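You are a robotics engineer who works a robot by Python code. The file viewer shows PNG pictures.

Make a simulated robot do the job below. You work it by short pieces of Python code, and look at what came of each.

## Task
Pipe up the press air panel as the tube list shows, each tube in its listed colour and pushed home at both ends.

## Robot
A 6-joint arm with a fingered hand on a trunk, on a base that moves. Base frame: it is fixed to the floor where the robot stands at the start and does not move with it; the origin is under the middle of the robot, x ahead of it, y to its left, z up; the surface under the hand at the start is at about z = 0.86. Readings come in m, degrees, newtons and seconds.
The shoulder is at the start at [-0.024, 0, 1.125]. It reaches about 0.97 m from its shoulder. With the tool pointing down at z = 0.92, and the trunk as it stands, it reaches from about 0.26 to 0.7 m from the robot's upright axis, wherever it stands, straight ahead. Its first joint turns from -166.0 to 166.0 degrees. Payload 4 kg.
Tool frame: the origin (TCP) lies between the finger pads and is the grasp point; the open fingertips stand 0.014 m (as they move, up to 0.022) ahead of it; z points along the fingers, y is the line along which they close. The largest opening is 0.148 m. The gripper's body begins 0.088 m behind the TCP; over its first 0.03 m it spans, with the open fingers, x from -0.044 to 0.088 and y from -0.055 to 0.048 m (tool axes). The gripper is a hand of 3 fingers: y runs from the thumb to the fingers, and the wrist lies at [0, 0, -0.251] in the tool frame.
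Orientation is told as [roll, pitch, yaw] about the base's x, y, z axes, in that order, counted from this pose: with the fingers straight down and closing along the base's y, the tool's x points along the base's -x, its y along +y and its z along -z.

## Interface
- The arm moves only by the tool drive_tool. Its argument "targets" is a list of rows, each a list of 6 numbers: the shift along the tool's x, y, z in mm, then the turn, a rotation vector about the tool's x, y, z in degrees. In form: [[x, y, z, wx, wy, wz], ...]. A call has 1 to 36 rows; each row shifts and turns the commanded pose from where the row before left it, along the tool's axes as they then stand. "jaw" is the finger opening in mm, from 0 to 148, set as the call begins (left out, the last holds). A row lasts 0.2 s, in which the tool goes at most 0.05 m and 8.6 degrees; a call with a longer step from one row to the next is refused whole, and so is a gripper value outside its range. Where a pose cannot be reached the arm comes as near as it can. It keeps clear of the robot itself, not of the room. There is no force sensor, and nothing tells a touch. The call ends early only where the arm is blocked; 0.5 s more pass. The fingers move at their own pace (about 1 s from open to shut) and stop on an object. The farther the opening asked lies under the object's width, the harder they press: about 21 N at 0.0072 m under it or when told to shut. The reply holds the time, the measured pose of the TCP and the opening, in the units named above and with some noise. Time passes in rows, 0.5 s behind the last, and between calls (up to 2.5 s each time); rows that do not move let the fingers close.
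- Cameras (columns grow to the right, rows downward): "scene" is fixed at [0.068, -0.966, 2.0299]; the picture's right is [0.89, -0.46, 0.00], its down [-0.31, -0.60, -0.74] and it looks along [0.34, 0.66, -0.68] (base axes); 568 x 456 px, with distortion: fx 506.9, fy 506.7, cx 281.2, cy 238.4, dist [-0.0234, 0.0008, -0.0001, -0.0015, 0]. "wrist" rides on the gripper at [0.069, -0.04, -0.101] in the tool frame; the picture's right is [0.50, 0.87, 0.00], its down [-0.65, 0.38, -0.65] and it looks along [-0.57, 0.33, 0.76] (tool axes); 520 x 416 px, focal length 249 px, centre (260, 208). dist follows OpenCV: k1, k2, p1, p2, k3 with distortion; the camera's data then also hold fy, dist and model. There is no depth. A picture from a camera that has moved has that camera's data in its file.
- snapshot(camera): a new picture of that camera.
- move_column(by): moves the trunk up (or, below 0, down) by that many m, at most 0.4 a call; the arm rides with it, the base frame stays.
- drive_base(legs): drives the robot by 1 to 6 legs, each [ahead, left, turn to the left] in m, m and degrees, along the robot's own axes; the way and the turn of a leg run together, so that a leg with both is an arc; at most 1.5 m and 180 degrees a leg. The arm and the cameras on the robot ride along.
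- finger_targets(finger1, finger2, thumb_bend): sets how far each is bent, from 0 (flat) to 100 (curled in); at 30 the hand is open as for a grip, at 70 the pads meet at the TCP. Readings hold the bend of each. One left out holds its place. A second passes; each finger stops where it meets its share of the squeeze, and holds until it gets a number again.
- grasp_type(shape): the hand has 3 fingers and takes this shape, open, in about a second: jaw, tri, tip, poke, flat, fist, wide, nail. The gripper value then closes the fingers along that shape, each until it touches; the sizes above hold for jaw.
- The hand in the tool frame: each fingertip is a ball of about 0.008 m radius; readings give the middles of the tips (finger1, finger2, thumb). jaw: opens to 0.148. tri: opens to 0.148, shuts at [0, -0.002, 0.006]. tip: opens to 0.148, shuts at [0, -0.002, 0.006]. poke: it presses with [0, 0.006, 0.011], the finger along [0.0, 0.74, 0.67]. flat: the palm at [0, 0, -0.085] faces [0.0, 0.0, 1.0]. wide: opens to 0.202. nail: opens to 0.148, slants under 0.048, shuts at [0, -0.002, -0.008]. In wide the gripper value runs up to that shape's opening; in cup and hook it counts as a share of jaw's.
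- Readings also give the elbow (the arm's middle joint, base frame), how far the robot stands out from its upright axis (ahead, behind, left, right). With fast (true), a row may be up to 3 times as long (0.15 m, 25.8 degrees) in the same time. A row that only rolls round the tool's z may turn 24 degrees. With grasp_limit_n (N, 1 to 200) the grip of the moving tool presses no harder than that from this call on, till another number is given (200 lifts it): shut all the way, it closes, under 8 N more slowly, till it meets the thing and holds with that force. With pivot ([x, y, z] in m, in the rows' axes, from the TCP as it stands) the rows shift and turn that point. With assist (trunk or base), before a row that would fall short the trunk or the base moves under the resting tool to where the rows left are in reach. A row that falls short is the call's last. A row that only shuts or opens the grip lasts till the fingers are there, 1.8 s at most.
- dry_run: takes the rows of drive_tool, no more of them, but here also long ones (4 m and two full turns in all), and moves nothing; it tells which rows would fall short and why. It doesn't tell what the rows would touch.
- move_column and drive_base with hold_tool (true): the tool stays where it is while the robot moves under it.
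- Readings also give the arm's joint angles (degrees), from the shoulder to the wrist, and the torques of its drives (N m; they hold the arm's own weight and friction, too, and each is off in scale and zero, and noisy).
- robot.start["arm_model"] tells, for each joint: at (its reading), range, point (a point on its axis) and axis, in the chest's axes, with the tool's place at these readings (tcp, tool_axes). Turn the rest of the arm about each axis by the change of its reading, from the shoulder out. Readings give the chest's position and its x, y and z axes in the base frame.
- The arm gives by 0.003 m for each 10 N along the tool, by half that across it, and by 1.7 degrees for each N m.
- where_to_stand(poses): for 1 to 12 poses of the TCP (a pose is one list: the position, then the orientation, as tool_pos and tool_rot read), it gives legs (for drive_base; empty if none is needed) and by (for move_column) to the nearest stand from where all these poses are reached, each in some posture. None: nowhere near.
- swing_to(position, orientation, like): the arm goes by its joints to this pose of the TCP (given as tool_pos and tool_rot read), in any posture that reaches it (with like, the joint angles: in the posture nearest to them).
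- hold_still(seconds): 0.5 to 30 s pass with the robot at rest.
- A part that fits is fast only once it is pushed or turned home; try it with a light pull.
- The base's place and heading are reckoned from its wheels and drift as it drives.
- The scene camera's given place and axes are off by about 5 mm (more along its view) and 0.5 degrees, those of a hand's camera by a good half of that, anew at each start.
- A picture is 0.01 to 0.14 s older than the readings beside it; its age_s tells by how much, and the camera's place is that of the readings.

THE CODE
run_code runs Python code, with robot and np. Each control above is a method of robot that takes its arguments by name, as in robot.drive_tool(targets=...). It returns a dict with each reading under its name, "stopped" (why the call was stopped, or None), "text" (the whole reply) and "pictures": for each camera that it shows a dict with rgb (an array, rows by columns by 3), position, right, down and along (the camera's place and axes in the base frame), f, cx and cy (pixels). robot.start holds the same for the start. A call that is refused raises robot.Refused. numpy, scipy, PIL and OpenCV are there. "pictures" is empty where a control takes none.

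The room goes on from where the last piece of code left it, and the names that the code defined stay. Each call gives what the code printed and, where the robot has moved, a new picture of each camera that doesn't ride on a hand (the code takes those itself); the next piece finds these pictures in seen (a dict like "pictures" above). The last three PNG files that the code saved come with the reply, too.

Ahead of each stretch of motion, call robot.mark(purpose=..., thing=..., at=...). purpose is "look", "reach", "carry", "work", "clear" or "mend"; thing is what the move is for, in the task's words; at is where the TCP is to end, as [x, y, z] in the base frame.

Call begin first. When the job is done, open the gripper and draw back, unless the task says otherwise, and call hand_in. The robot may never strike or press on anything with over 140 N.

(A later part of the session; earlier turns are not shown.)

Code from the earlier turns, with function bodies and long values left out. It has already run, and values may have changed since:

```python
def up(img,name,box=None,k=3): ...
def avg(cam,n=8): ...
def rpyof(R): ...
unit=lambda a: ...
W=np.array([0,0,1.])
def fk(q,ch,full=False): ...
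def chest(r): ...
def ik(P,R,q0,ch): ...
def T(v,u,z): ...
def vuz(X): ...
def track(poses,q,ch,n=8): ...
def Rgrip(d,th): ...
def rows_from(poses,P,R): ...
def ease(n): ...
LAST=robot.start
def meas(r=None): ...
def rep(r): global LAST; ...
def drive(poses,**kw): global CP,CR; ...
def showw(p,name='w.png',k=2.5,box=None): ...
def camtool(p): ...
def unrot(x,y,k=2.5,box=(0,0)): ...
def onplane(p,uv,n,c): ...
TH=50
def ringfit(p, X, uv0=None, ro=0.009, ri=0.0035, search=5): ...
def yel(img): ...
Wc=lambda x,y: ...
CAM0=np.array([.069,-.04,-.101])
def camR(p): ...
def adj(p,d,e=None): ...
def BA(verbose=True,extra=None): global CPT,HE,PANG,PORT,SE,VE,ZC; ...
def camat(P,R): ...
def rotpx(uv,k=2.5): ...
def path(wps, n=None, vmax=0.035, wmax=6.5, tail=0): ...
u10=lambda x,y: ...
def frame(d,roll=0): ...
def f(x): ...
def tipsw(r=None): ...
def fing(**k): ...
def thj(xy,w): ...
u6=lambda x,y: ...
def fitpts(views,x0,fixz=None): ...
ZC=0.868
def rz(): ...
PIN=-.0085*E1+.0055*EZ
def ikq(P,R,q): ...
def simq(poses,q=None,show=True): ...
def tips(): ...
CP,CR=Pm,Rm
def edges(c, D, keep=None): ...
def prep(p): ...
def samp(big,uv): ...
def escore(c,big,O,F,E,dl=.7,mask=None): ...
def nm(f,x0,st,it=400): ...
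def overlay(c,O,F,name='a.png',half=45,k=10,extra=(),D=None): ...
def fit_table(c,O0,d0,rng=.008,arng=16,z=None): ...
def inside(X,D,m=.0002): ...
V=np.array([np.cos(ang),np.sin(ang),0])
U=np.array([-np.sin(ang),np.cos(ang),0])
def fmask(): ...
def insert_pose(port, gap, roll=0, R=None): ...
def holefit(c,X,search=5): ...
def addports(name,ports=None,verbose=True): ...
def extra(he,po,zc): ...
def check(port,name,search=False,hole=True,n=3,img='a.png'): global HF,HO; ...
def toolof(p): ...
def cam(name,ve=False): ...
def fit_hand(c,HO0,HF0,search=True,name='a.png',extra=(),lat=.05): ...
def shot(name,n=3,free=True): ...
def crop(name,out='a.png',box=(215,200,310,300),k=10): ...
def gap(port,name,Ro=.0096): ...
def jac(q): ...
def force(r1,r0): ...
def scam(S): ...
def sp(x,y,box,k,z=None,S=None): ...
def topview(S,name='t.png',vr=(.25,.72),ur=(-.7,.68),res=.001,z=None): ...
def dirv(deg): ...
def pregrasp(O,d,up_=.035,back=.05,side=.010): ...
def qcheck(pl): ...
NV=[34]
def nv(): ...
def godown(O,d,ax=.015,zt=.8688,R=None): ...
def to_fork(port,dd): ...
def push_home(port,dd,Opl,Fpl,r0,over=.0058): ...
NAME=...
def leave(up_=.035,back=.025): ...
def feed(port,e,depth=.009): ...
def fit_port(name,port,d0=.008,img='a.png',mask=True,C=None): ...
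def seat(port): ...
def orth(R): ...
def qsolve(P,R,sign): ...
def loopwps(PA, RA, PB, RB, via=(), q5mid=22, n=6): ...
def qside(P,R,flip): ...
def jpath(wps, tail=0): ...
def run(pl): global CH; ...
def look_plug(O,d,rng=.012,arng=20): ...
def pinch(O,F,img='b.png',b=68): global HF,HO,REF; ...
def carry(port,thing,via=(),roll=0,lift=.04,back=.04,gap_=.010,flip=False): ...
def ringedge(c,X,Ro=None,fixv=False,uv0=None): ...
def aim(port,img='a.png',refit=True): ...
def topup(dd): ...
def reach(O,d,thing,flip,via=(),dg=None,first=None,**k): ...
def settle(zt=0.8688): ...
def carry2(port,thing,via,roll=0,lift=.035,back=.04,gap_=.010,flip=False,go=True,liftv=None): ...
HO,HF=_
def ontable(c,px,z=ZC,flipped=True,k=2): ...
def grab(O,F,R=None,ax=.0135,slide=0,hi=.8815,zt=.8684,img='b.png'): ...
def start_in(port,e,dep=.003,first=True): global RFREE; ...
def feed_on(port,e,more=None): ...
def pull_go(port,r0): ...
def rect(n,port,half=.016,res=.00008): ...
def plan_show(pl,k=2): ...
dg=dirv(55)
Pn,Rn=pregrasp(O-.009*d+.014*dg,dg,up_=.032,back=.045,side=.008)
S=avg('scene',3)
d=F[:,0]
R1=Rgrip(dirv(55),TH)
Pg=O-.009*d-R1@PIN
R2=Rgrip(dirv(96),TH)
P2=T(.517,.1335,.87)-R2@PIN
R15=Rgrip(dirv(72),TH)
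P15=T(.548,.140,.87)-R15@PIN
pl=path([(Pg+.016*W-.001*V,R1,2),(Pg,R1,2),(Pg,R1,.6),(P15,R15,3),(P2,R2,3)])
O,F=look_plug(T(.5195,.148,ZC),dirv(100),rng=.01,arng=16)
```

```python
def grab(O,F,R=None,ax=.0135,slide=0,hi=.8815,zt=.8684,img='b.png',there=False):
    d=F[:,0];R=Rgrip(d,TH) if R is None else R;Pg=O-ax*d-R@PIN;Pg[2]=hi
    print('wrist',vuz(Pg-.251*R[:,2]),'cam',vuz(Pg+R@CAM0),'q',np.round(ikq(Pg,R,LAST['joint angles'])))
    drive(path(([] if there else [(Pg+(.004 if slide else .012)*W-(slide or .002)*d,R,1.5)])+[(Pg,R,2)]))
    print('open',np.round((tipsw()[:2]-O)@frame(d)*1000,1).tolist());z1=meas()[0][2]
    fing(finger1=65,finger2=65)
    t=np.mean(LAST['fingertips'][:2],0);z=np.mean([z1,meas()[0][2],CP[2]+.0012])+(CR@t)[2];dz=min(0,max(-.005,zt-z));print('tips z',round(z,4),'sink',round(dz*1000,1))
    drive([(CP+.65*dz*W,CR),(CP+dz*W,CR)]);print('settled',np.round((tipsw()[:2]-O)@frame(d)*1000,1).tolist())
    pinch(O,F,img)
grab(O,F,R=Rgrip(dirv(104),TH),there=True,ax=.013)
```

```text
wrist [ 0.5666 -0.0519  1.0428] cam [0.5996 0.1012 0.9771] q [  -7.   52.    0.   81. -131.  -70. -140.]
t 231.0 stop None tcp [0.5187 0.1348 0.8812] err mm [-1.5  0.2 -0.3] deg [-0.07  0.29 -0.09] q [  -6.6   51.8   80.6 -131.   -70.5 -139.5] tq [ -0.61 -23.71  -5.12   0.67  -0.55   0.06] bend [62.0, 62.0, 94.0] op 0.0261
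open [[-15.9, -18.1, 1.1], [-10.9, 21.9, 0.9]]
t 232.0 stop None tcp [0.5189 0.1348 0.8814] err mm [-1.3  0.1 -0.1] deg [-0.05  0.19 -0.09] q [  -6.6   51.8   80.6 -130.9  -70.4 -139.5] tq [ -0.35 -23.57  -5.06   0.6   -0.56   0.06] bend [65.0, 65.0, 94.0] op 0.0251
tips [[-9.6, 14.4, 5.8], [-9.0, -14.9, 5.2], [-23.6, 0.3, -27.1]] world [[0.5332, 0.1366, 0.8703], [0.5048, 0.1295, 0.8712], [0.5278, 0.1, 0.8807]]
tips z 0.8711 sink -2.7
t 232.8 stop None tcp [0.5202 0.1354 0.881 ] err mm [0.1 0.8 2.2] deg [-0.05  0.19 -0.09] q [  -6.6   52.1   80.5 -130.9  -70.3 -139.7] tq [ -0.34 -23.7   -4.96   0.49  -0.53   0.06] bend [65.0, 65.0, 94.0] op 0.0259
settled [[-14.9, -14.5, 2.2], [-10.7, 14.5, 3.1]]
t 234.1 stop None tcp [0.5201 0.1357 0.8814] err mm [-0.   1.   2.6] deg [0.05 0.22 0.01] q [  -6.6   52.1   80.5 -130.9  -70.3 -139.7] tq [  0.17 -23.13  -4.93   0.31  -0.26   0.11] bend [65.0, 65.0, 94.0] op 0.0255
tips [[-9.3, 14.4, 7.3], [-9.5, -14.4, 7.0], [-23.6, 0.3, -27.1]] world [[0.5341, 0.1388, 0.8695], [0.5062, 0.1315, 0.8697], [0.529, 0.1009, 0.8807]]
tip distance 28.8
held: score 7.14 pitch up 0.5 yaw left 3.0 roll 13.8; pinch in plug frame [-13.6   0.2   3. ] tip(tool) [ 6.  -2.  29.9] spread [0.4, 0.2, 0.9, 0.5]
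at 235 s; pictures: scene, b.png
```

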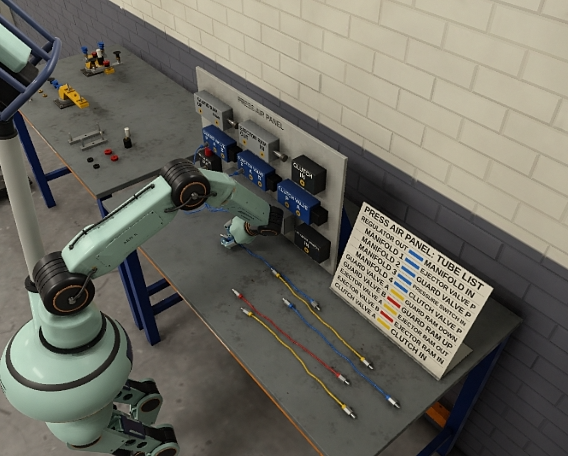

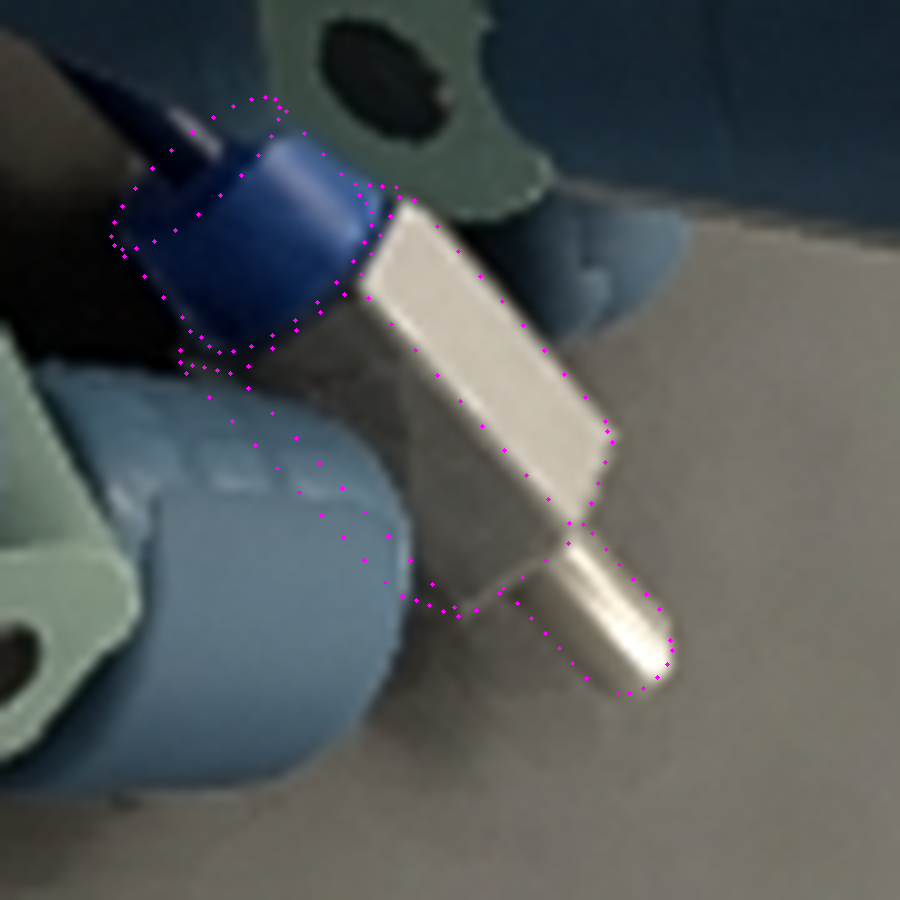

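```python
Pi,Ri=insert_pose('M3',.010,18)
pl,QQ=jpath([(CP+.022*W-.003*V,CR,2,True),(T(.505,.10,.925),None,1,None),(Pi-.045*V,Ri,1,True),(Pi,Ri,2.5,True)],tail=1)
plan_show(pl)
robot.mark(purpose='carry',thing='blue tube, first end to '+NAME['M3'],at=[float(x) for x in Pi])
run(pl[:3]);tips()
t=np.array(LAST['fingertips']);print(np.linalg.norm(t[0]-t[1]))
n=nv();shot(n);_=fit_hand(cam(n),HO,HF,search=False)
```

```text
rows 27 q min [ -16.   26.   81. -131.  -71. -154.] max [   0.   52.  128.  -11.  -25. -139.] end [ -16.   29.  118.  -13.  -25. -152.] pitch [40. 39. 34. 31. 31. 34. 36. 38. 39.]
[0.519 0.135 0.884] wrist [ 0.566 -0.052  1.045] cam [0.599 0.101 0.979] dir 104 pitch 0
[0.518 0.134 0.896] wrist [ 0.563 -0.053  1.056] cam [0.597 0.1   0.991] dir 104 pitch 0
[0.516 0.131 0.904] wrist [ 0.544 -0.067  1.056] cam [0.593 0.085 0.996] dir 98 pitch 3
[0.513 0.124 0.908] wrist [ 0.511 -0.084  1.048] cam [0.584 0.059 0.994] dir 87 pitch 6
[0.511 0.117 0.913] wrist [ 0.473 -0.094  1.044] cam [0.571 0.035 0.993] dir 75 pitch 8
[0.508 0.109 0.919] wrist [ 0.435 -0.094  1.046] cam [0.554 0.015 0.993] dir 63 pitch 9
[0.506 0.101 0.924] wrist [ 0.4   -0.086  1.054] cam [ 0.536 -0.001  0.996] dir 52 pitch 8
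[0.515 0.094 0.931] wrist [ 0.374 -0.063  1.066] cam [ 0.523 -0.012  1.002] dir 38 pitch 6
[0.527 0.088 0.937] wrist [ 0.361 -0.035  1.079] cam [ 0.515 -0.018  1.01 ] dir 26 pitch 4
[0.539 0.082 0.944] wrist [ 0.357 -0.008  1.092] cam [ 0.509 -0.02   1.017] dir 15 pitch 2
[0.549 0.076 0.95 ] wrist [0.36  0.016 1.104] cam [ 0.505 -0.021  1.022] dir 5 pitch 0
[0.563 0.072 0.954] wrist [0.372 0.029 1.111] cam [ 0.51  -0.021  1.025] dir -2 pitch -1
[0.584 0.072 0.954] wrist [0.394 0.031 1.112] cam [ 0.53  -0.021  1.025] dir -3 pitch -1
[0.602 0.072 0.954] wrist [0.411 0.031 1.112] cam [ 0.548 -0.021  1.025] dir -3 pitch -1
[0.602 0.072 0.954] wrist [0.411 0.031 1.112] cam [ 0.548 -0.021  1.025] dir -3 pitch -1
t 235.8 stop None tcp [0.5176 0.1343 0.8964] err mm [-0.1 -0.   0.9] deg [-0.22 -0.01 -0.11] q [  -6.5   49.7   82.2 -130.8  -70.5 -139. ] tq [ -0.22 -23.12  -5.62   0.59  -0.63   0.08] bend [65.0, 64.0, 95.0] op 0.0255
tips [[-8.8, 13.0, 6.9], [-9.8, -13.7, 8.5], [-23.6, 0.3, -27.1]] world [[0.5303, 0.137, 0.8852], [0.5042, 0.1314, 0.8835], [0.5263, 0.0995, 0.8957]]
0.026766583644537083
held: score 7.00 pitch up 1.6 yaw left 6.0 roll 8.7; pinch in plug frame [-12.8  -0.4   3.2] tip(tool) [ 5.9 -4.  29.5] spread []
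at 236 s; pictures: scene, a.png
```

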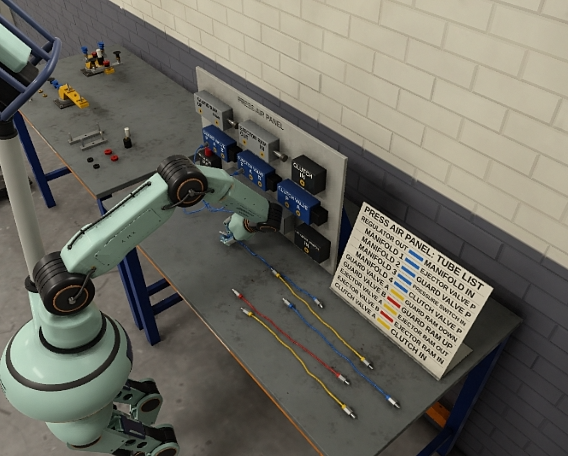

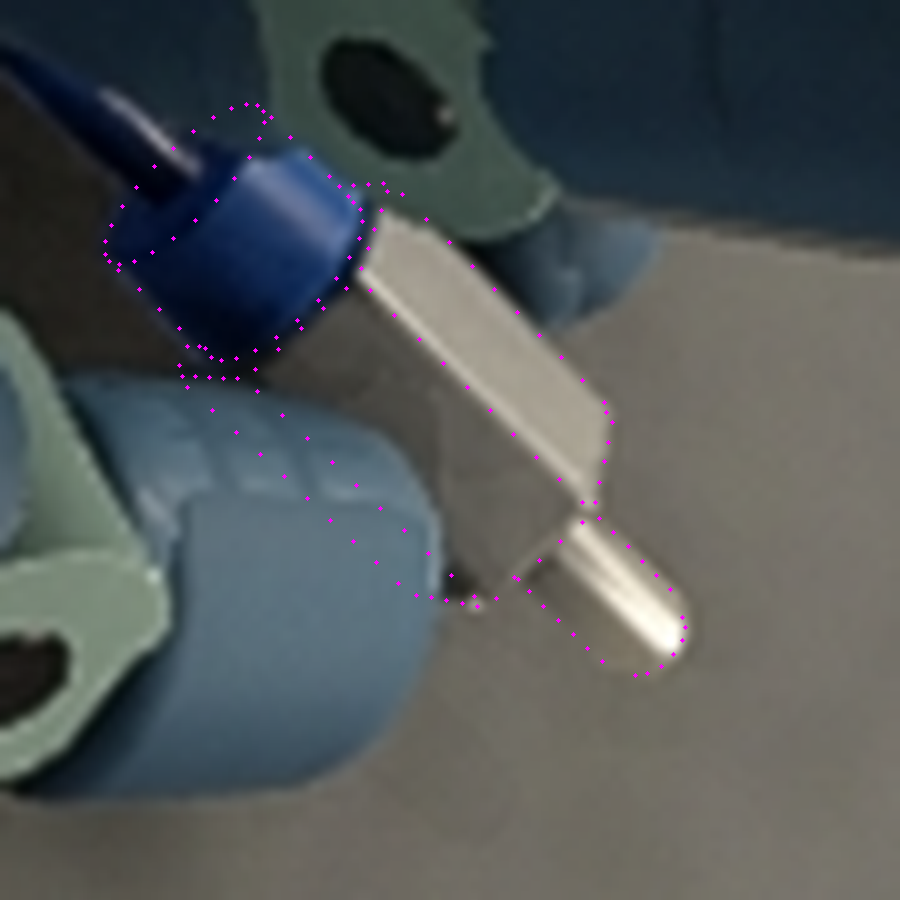

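```python
HO,HF=_;REF=n
Pi,Ri=insert_pose('M3',.010,20)
pl,QQ=jpath([(T(.505,.10,.925),None,1,None),(Pi-.045*V,Ri,1,True),(Pi,Ri,2.5,True)],tail=1)
run(pl);tips();e=aim('M3')
S=avg('scene',3);topview(S)
```

```text
rows 25 q min [ -16.   25.   84. -128.  -70. -151.] max [  -0.   49.  128.  -11.  -22. -139.] end [ -16.   28.  117.  -13.  -22. -148.] pitch [39. 35. 32. 32. 34. 37. 39. 41. 41.]
t 244.8 stop None tcp [0.6022 0.0695 0.9544] err mm [-0.2 -0.8  0.3] deg [-0.2   0.01 -0.05] q [ -15.7   28.3  117.1  -13.   -22.  -148.4] tq [ -0.99 -19.09  -5.12   0.16  -0.74   0.08] bend [67.0, 65.0, 95.0] op 0.0249
tips [[-6.1, 12.1, 5.7], [-10.3, -14.7, 6.2], [-23.6, 0.3, -27.1]] world [[0.6012, 0.0609, 0.9425], [0.6016, 0.0874, 0.9483], [0.5665, 0.0726, 0.9559]]
held: score 6.64 pitch up 4.9 yaw left 6.6 roll 7.0; pinch in plug frame [-13.6   0.8   5.8] tip(tool) [ 6.9 -4.5 29.4] spread []
W104 ring R 9.78 n 72 ring-map [-0.4  1.6 -0.2] size-plane -1.0 tip shift [0.6 0.1 0.9] 
port - tip mm [ 9.24  1.44 -1.4 ] axis left -0.5 up 3.3 deg
at 245 s; pictures: scene, a.png, t.png
```

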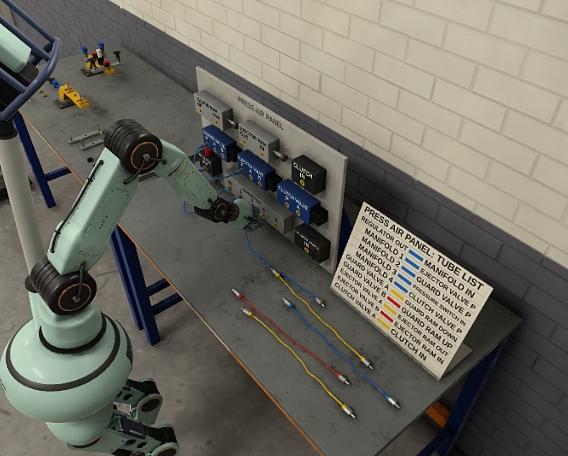

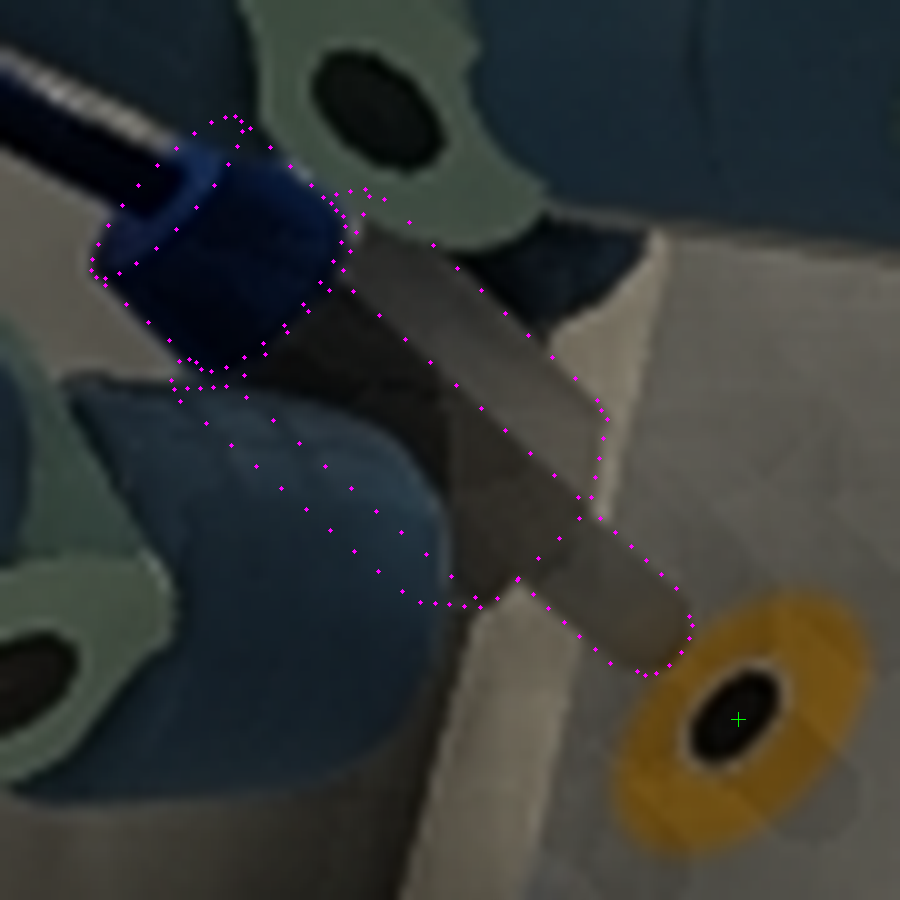

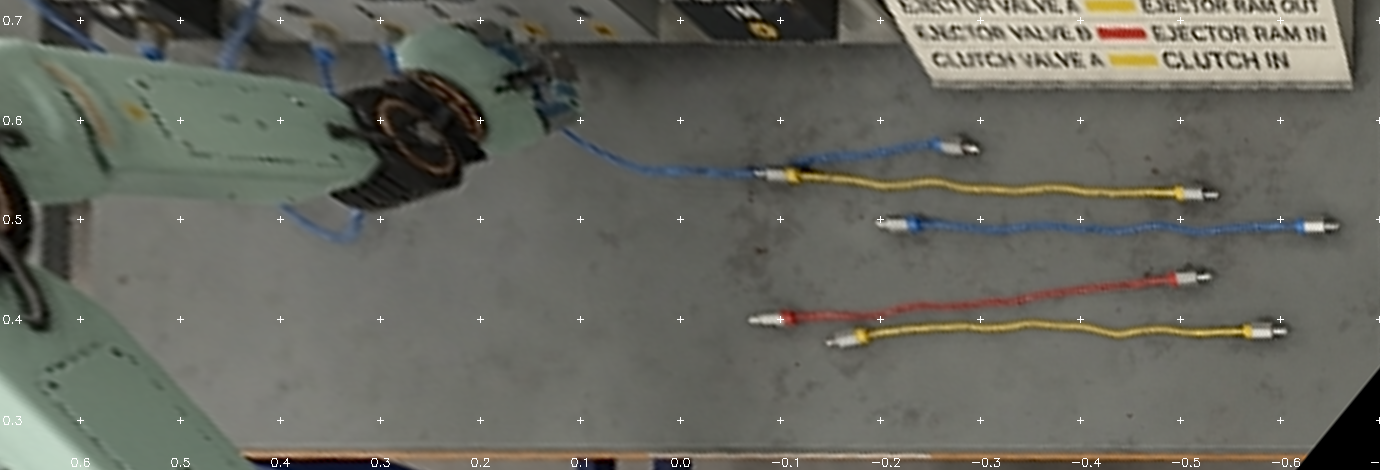

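```python
e=start_in('M3',e)
crop('W%d'%NV[0],'a.png',box=(250,235,300,285),k=16)
```

```text
t 245.7 stop None tcp [0.6102 0.0713 0.954 ] err mm [-0.3 -0.5  1.3] deg [-0.2   0.01 -0.05] q [ -15.8   29.1  115.5  -12.9  -21.4 -148.3] tq [ -0.32 -18.57  -5.21   0.06  -0.76   0.11] bend [67.0, 65.0, 94.0] op 0.0251
W105 ring R 9.78 n 65 ring-map [-0.3  0.3  1.1] size-plane -0.9 tip shift [0. 0. 0.] 
port - tip mm [ 1.06 -1.3   0.73] axis left -0.5 up 3.3 deg
t 246.4 stop None tcp [0.6139 0.0715 0.9536] err mm [-0.6  1.   0.2] deg [-0.09  0.09  0.08] q [ -15.8   29.3  114.9  -13.3  -20.9 -147.9] tq [ -0.97 -18.86  -5.56   0.17  -0.84   0.07] bend [67.0, 65.0, 94.0] op 0.0251
force [ 0.6  0.5 -0.1]
tips [[-6.1, 12.1, 5.7], [-10.3, -14.7, 6.2], [-23.6, 0.3, -27.1]] world [[0.6128, 0.063, 0.9417], [0.6132, 0.0895, 0.9475], [0.5781, 0.0745, 0.9552]]
W106 ring R 9.78 n 65 ring-map [-0.3  0.1  0.9] size-plane -0.9 tip shift [0. 0. 0.] 
port - tip mm [-2.5  -1.45  0.18] axis left -0.5 up 3.3 deg
at 247 s; pictures: scene, c.png, b.png, a.png
```

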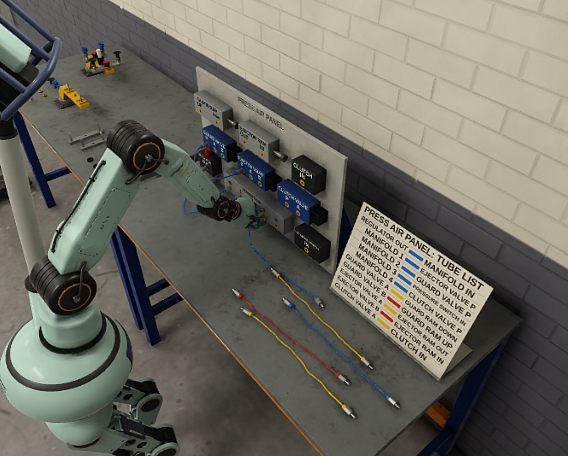

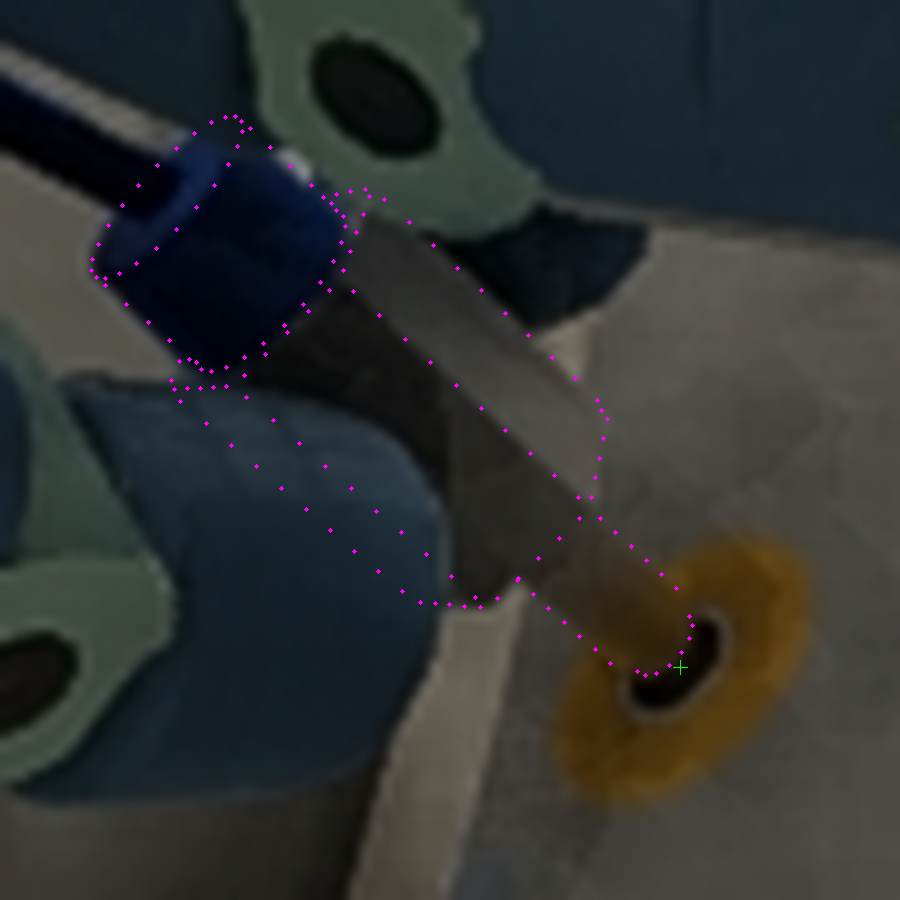

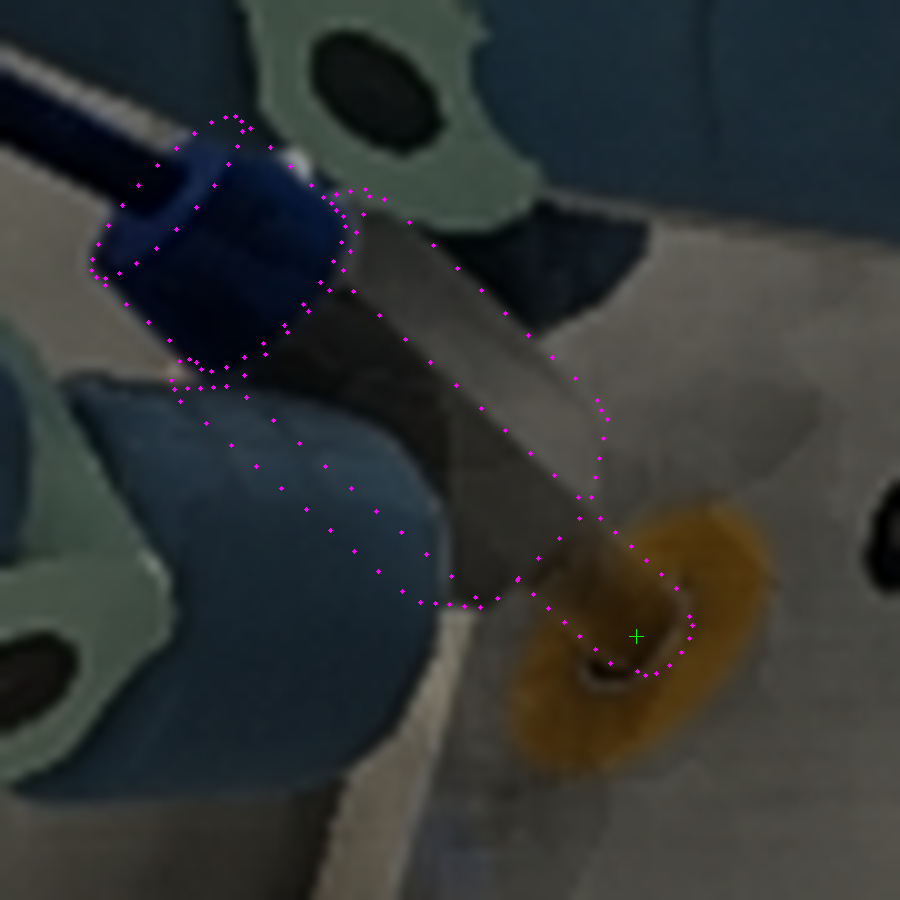

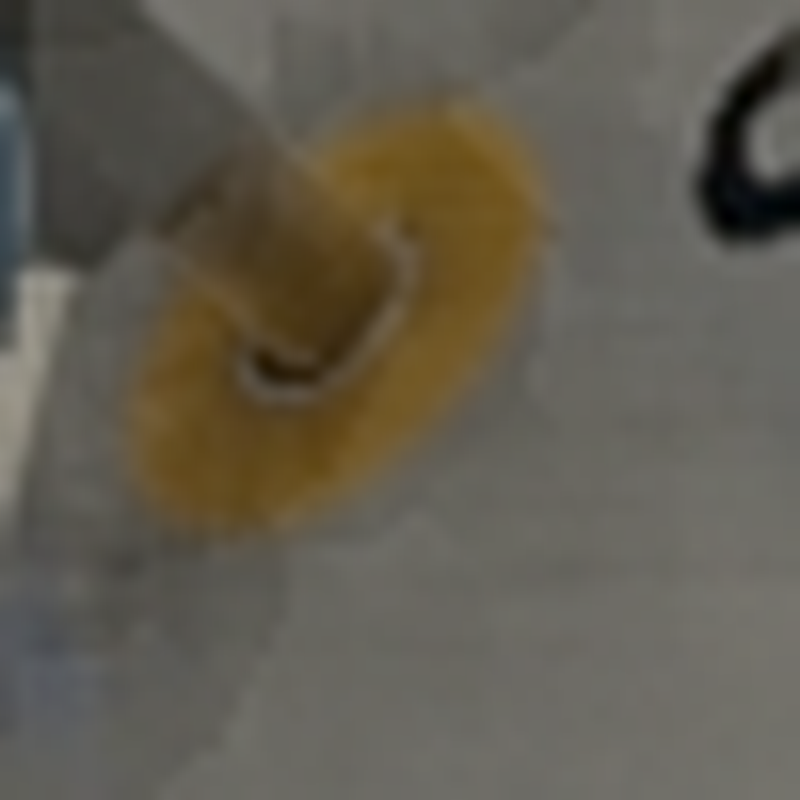

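```python
dd=feed_on('M3',e)
if .004<dd<.0082: S=seat('M3')
```

```text
W106 shoulder off face 12.4 mm roll,pitch,yaw [27.  -0.9  0.4] score 6.09 pinch in plug [-13.   -0.6   4.3] ring-map [-0.   0.4  0.5]
t 247.8 stop None tcp [0.6204 0.0715 0.9537] err mm [-1.2  1.9  0.2] deg [-0.1  -0.    0.15] q [ -15.7   29.8  113.4  -14.2  -20.  -147. ] tq [ -0.15 -19.07  -6.37   0.31  -0.89  -0.01] bend [65.0, 66.0, 95.0] op 0.028
fed 7.0 force [ 2.2 -0.6 -0.6]
tips [[-5.8, 14.4, 8.0], [-11.3, -11.1, 5.6], [-23.6, 0.3, -27.1]] world [[0.621, 0.0611, 0.9397], [0.6182, 0.0864, 0.9461], [0.5846, 0.0745, 0.9552]]
W107 shoulder off face 6.1 mm roll,pitch,yaw [-26.6  -6.3   4.4] score 6.71 pinch in plug [-12.7  -2.1   5.9] ring-map [-0.   1.1 -0.4]
t 249.2 stop None tcp [0.6209 0.0716 0.9545] err mm [-0.6  2.   1. ] deg [-0.1  -0.    0.05] q [ -15.7   29.9  113.4  -14.1  -20.1 -147.1] tq [ -0.71 -19.27  -5.18   0.07  -0.72   0.08] bend [62.0, 62.0, 95.0] op 0.0266
tips [[-10.9, 19.9, 6.0], [-12.2, -19.8, 5.4], [-23.6, 0.3, -27.1]] world [[0.6161, 0.0574, 0.9365], [0.6189, 0.0948, 0.9494], [0.5851, 0.0747, 0.956]]
W108 shoulder off face 7.2 mm roll,pitch,yaw [-25.1  -5.6   0.5] score 5.52 pinch in plug [-13.3  -1.2   4.2] ring-map [-0.   0.7  0.3]
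to fork [-28.5   3.4  -7.7]
t 250.2 stop None tcp [0.5926 0.0738 0.9465] err mm [-0.4  0.8  0.7] deg [-0.1  -0.    0.05] q [ -16.1   28.5  119.   -10.9  -24.2 -150.2] tq [ -0.45 -17.78  -4.95   0.06  -0.66   0.12] bend [62.0, 62.0, 94.0] op 0.0265
t 251.2 stop None tcp [0.5929 0.0718 0.9458] err mm [-0.1 -1.2 -0. ] deg [-0.1  -0.    0.05] q [ -16.1   28.5  119.1  -11.   -24.2 -150.2] tq [ -0.45 -19.01  -4.94   0.2   -1.04   0.02] bend [68.0, 68.0, 95.0] op 0.0256
tips [[-4.4, 8.6, 7.1], [-5.9, -9.2, 7.2], [-23.6, 0.3, -27.1]] world [[0.5944, 0.0662, 0.9353], [0.5953, 0.0834, 0.9402], [0.5571, 0.0749, 0.9473]]
W109 shoulder off face 6.7 mm roll,pitch,yaw [-26.8  -6.2   0.3] score 5.46 pinch in plug [-37.8  -0.8   2.1] ring-map [-0.   0.   0.4]
t 253.4 stop None tcp [0.6014 0.0741 0.9476] err mm [-6.9  1.   1.8] deg [-0.16  0.38  0.18] q [ -16.1   29.3  116.8  -12.2  -22.3 -148.9] tq [  1.97 -21.38 -11.59   0.82  -2.91   0.08] bend [69.0, 70.0, 98.0] op 0.0282
push 15.3 mm, force [13.5 -3.   1.6]
tips [[-2.0, 9.0, 5.5], [-2.5, -7.3, 4.9], [-23.9, 0.2, -30.1]] world [[0.6032, 0.0671, 0.9396], [0.6041, 0.0824, 0.9451], [0.5632, 0.0768, 0.9512]]
W110 shoulder off face -0.1 mm roll,pitch,yaw [11.   1.1 -1.6] score 4.84 pinch in plug [-34.6  -2.    3.7] ring-map [-0.  -0.5 -1.9]
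t 254.9 stop None tcp [0.596  0.0736 0.946 ] err mm [-0.2  0.5  0.2] deg [-0.12 -0.19  0.08] q [ -16.1   29.   118.3  -11.1  -24.  -150. ] tq [ -0.08 -17.3   -2.82   0.19  -0.05   0.  ] bend [70.0, 69.0, 97.0] op 0.0298
pull [-4.6 -1.4  0.8]
t 255.9 stop None tcp [0.5941 0.0733 0.9447] err mm [-2.1  0.2 -1.1] deg [-0.1  -0.    0.05] q [ -16.1   28.9  118.5  -11.1  -24.  -150.1] tq [ -0.54 -18.41  -5.06   0.11  -0.68   0.07] bend [62.0, 62.0, 97.0] op 0.0302
tips [[-11.2, 19.8, 6.0], [-10.7, -19.4, 5.8], [-25.0, 0.2, -32.7]] world [[0.5891, 0.0592, 0.9265], [0.5934, 0.0957, 0.9402], [0.5533, 0.076, 0.949]]
W111 shoulder off face -0.2 mm roll,pitch,yaw [-28.6  -1.7   0.4] score 5.75 pinch in plug [-46.5   0.6  -5.3] ring-map [-0.   0.5  0.7]
at 256 s; pictures: scene, b.png, a.png, t.png
```

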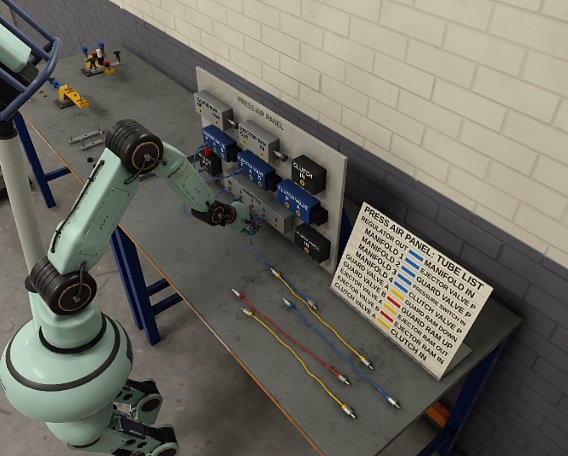

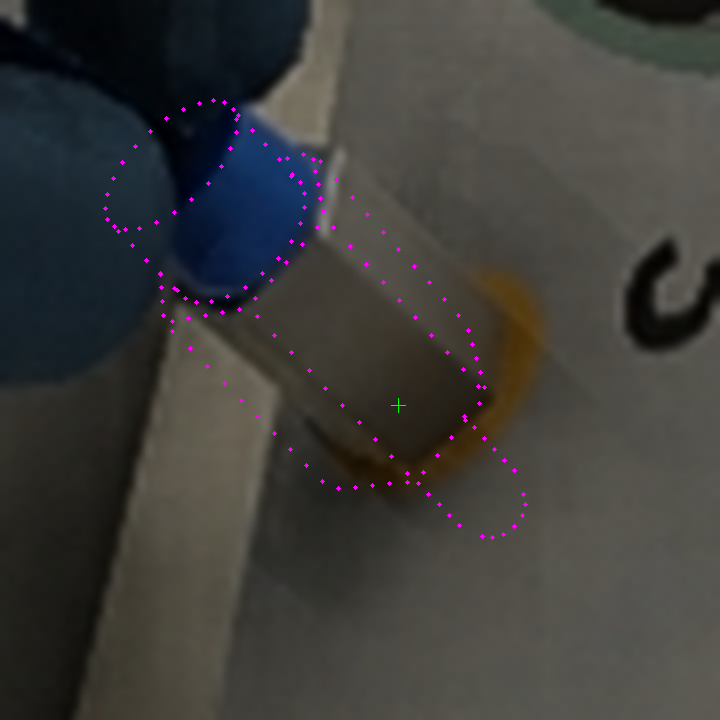

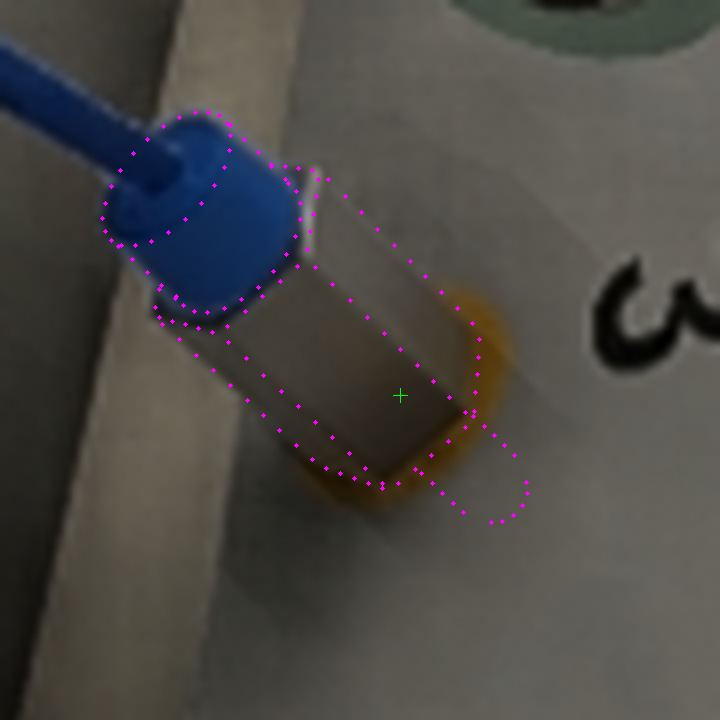

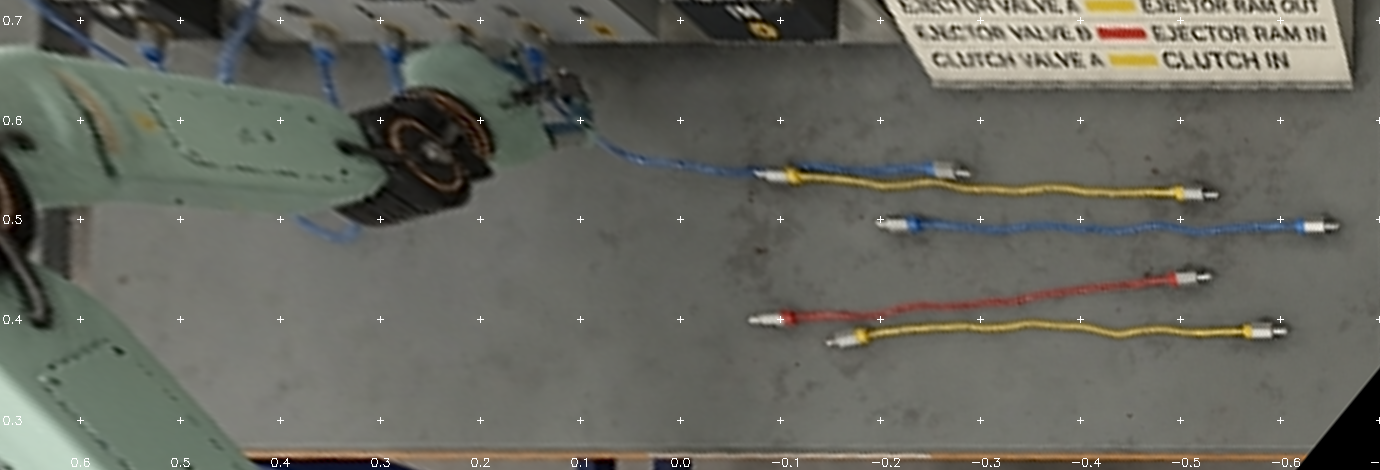

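```python
O=T(.550,-.275,ZC);d=dirv(-92);dg=dirv(-86)
Pn,Rn=pregrasp(O,dg,up_=.033,back=.045,side=.008)
pl,QQ=jpath([(CP+.035*W-.03*V-.008*U,CR,2,True),(T(.52,-.05,1.0),None,1,None),(Pn+.035*W-.005*d,Rn,1,False),(Pn,Rn,2,False)])
plan_show(pl)
robot.mark(purpose='reach',thing='blue tube, second end',at=[float(x) for x in O-.014*d+.013*W])
run(pl);O,F=look_plug(O,d)
```

```text
rows 22 q min [ -16.   15.   93.  -70.  -24. -150.] max [ -9.  44. 124. -12.  56. -45.] end [ -9.  44.  93. -70.  55. -45.] pitch [41. 43. 52. 61. 61. 51. 41. 40.]
[0.589 0.071 0.954] wrist [0.403 0.033 1.118] cam [ 0.534 -0.022  1.024] dir -5 pitch -4
[0.572 0.064 0.974] wrist [0.386 0.026 1.139] cam [ 0.516 -0.029  1.044] dir -5 pitch -4
[0.555 0.038 0.985] wrist [0.382 0.01  1.165] cam [ 0.498 -0.052  1.057] dir -10 pitch -9
[ 0.54  -0.001  0.992] wrist [ 0.387 -0.008  1.191] cam [ 0.478 -0.084  1.069] dir -19 pitch -16
[ 0.524 -0.043  0.998] wrist [ 0.396 -0.019  1.212] cam [ 0.457 -0.112  1.083] dir -32 pitch -22
[ 0.524 -0.082  0.989] wrist [ 0.422 -0.023  1.211] cam [ 0.453 -0.132  1.084] dir -45 pitch -23
[ 0.528 -0.12   0.977] wrist [ 0.454 -0.023  1.196] cam [ 0.455 -0.146  1.079] dir -58 pitch -21
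[ 0.532 -0.156  0.965] wrist [ 0.483 -0.021  1.17 ] cam [ 0.458 -0.156  1.07 ] dir -70 pitch -15
[ 0.536 -0.19   0.953] wrist [ 0.509 -0.02   1.136] cam [ 0.462 -0.162  1.056] dir -80 pitch -7
[ 0.538 -0.212  0.939] wrist [ 0.523 -0.022  1.103] cam [ 0.465 -0.167  1.035] dir -85 pitch -1
[ 0.538 -0.217  0.919] wrist [ 0.525 -0.025  1.08 ] cam [ 0.466 -0.17   1.014] dir -86 pitch 0
[ 0.538 -0.218  0.911] wrist [ 0.525 -0.026  1.072] cam [ 0.466 -0.171  1.006] dir -86 pitch 0
t 260.6 stop None tcp [ 0.5369 -0.2172  0.9107] err mm [-1.1  0.7 -0. ] deg [-0.18 -0.21  0.51] q [ -9.   43.5  93.5 -70.2  55.4 -44.4] tq [ -0.6  -21.81  -4.75  -0.48   0.63   0.11] bend [62.0, 62.0, 96.0] op 0.0261
plug [ 0.5487 -0.2763  0.8677] dir -97.1 roll 16.2 score 7.31
at 261 s; pictures: scene, w.png, a.png
```

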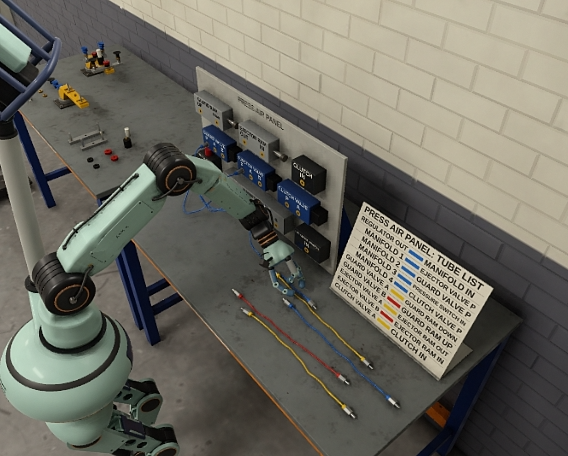

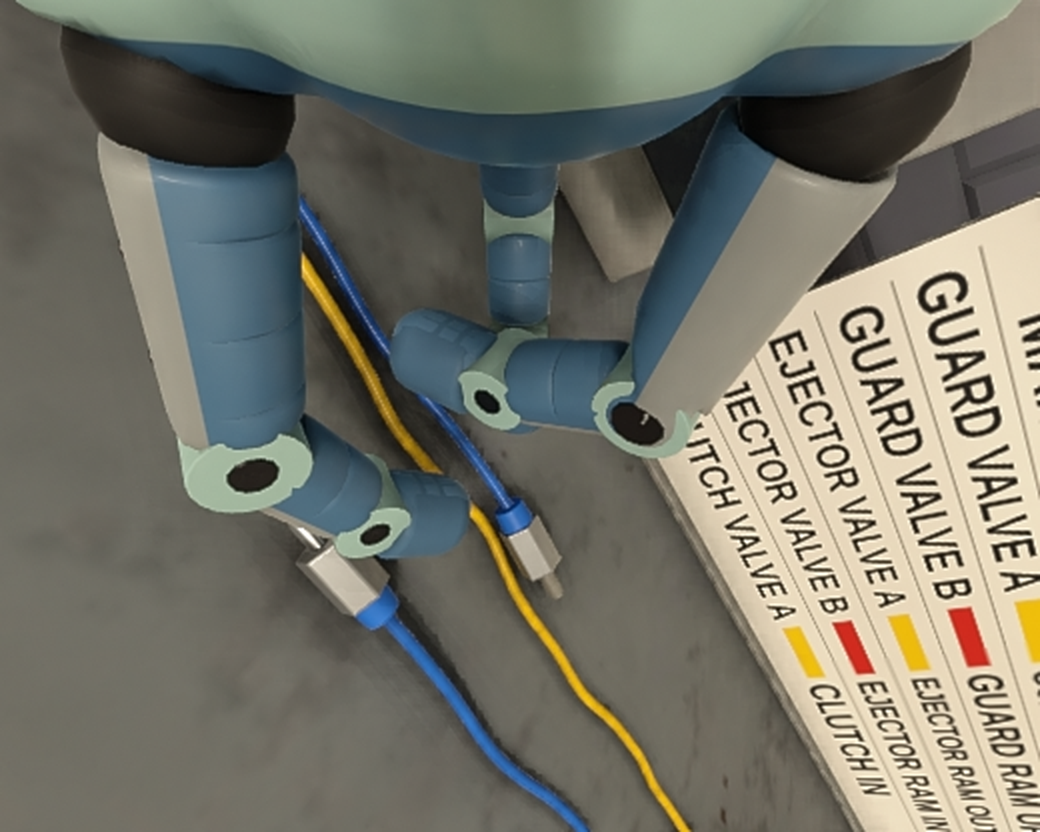

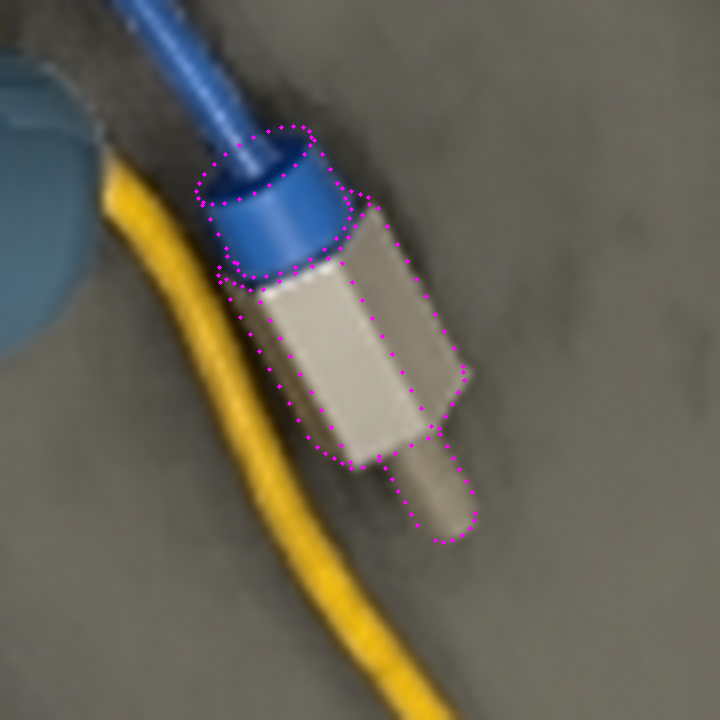

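```python
c=cam('W%d'%NV[0])
for nm_,pts in(('yellow',[(310,268),(345,335),(385,408),(430,466),(478,515),(500,555),(520,600),(560,660)]),('blue',[(305,205),(345,285),(385,350),(435,408),(470,455),(500,497)])):
    for z in(.862,.867): print(nm_,z,[tuple(np.round(vuz(ontable(c,p,z))[:2],4).tolist()) for p in pts])
S=avg('scene',6);topview(S,vr=(.47,.62),ur=(-.36,-.06),res=.00025,z=.862)
```

```text
yellow 0.862 [(0.5477, -0.1482), (0.5437, -0.1695), (0.5396, -0.1946), (0.54, -0.2192), (0.5434, -0.2451), (0.5409, -0.2625), (0.5363, -0.2813), (0.5343, -0.3135)]
yellow 0.867 [(0.5449, -0.1488), (0.5411, -0.1694), (0.5371, -0.1937), (0.5374, -0.2174), (0.5407, -0.2424), (0.5383, -0.2592), (0.5339, -0.2774), (0.532, -0.3084)]
blue 0.862 [(0.5591, -0.1321), (0.5541, -0.1571), (0.5521, -0.1802), (0.5547, -0.2057), (0.5551, -0.2271), (0.5551, -0.2474)]
blue 0.867 [(0.5559, -0.1333), (0.5511, -0.1575), (0.5491, -0.1797), (0.5516, -0.2043), (0.5521, -0.225), (0.5521, -0.2446)]
at 261 s; pictures: t.png
```

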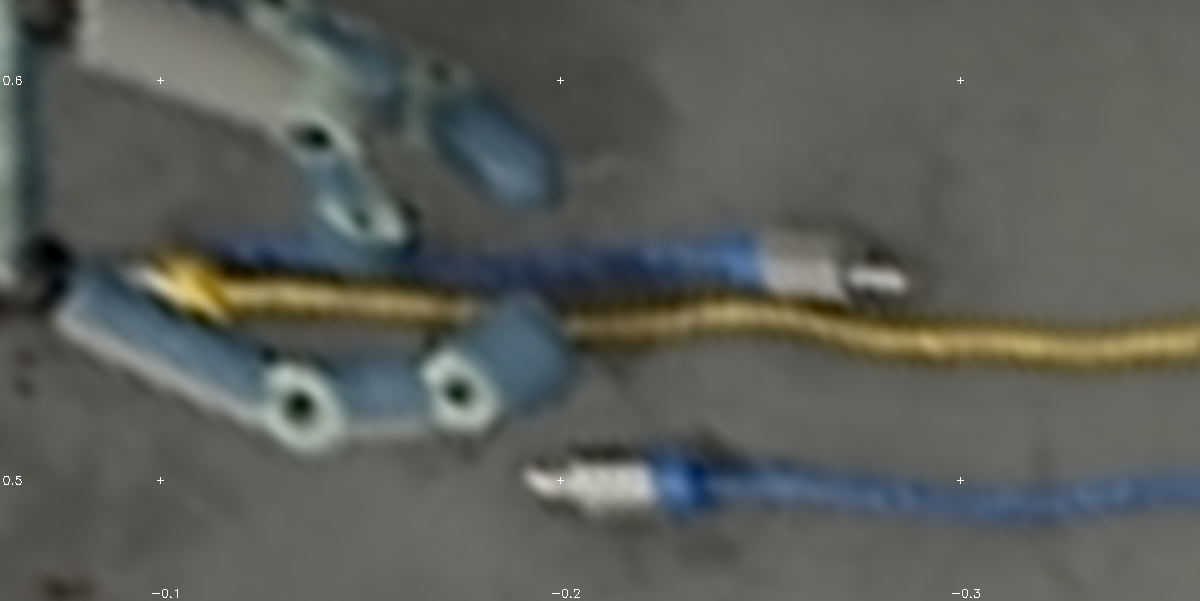

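```python
d=F[:,0];R1=Rgrip(dirv(-89),TH);Pg=O-.014*d-R1@PIN+.0025*V;Pg[2]=.8846
P2=Pg+.021*V;P3=Pg+.0165*V;P3[2]=.8818
pl=path([(Pg+.012*W-.002*d,R1,1.5),(Pg,R1,2),(Pg,R1,.5),(P2,R1,3),(P2,R1,.5),(P3,R1,1.5)])
run(pl);tips()
O,F=look_plug(O+.019*V,dirv(-88),rng=.008,arng=16)
print(np.round((tipsw()[:2]-O)@frame(F[:,0])*1000,1))
```

```text
t 263.3 stop None tcp [ 0.568  -0.2624  0.884 ] err mm [-1.4  1.3  2.2] deg [0.1  0.1  0.21] q [ -4.7  51.8  80.5 -67.1  56.1 -50.5] tq [  0.12 -23.59  -6.03  -0.4    0.71   0.04] bend [62.0, 62.0, 96.0] op 0.0263
tips [[-12.4, 20.3, 5.7], [-10.7, -19.4, 5.8], [-24.3, -0.1, -27.6]] world [[0.5476, -0.2592, 0.8709], [0.5874, -0.2596, 0.872], [0.5674, -0.2257, 0.8832]]
plug [ 0.5657 -0.2763  0.8677] dir -94.5 roll 2.1 score 6.11
[[-15.6 -19.3   3.2]
 [-18.4  20.3   4.4]]
at 263 s; pictures: scene, w.png, a.png
```

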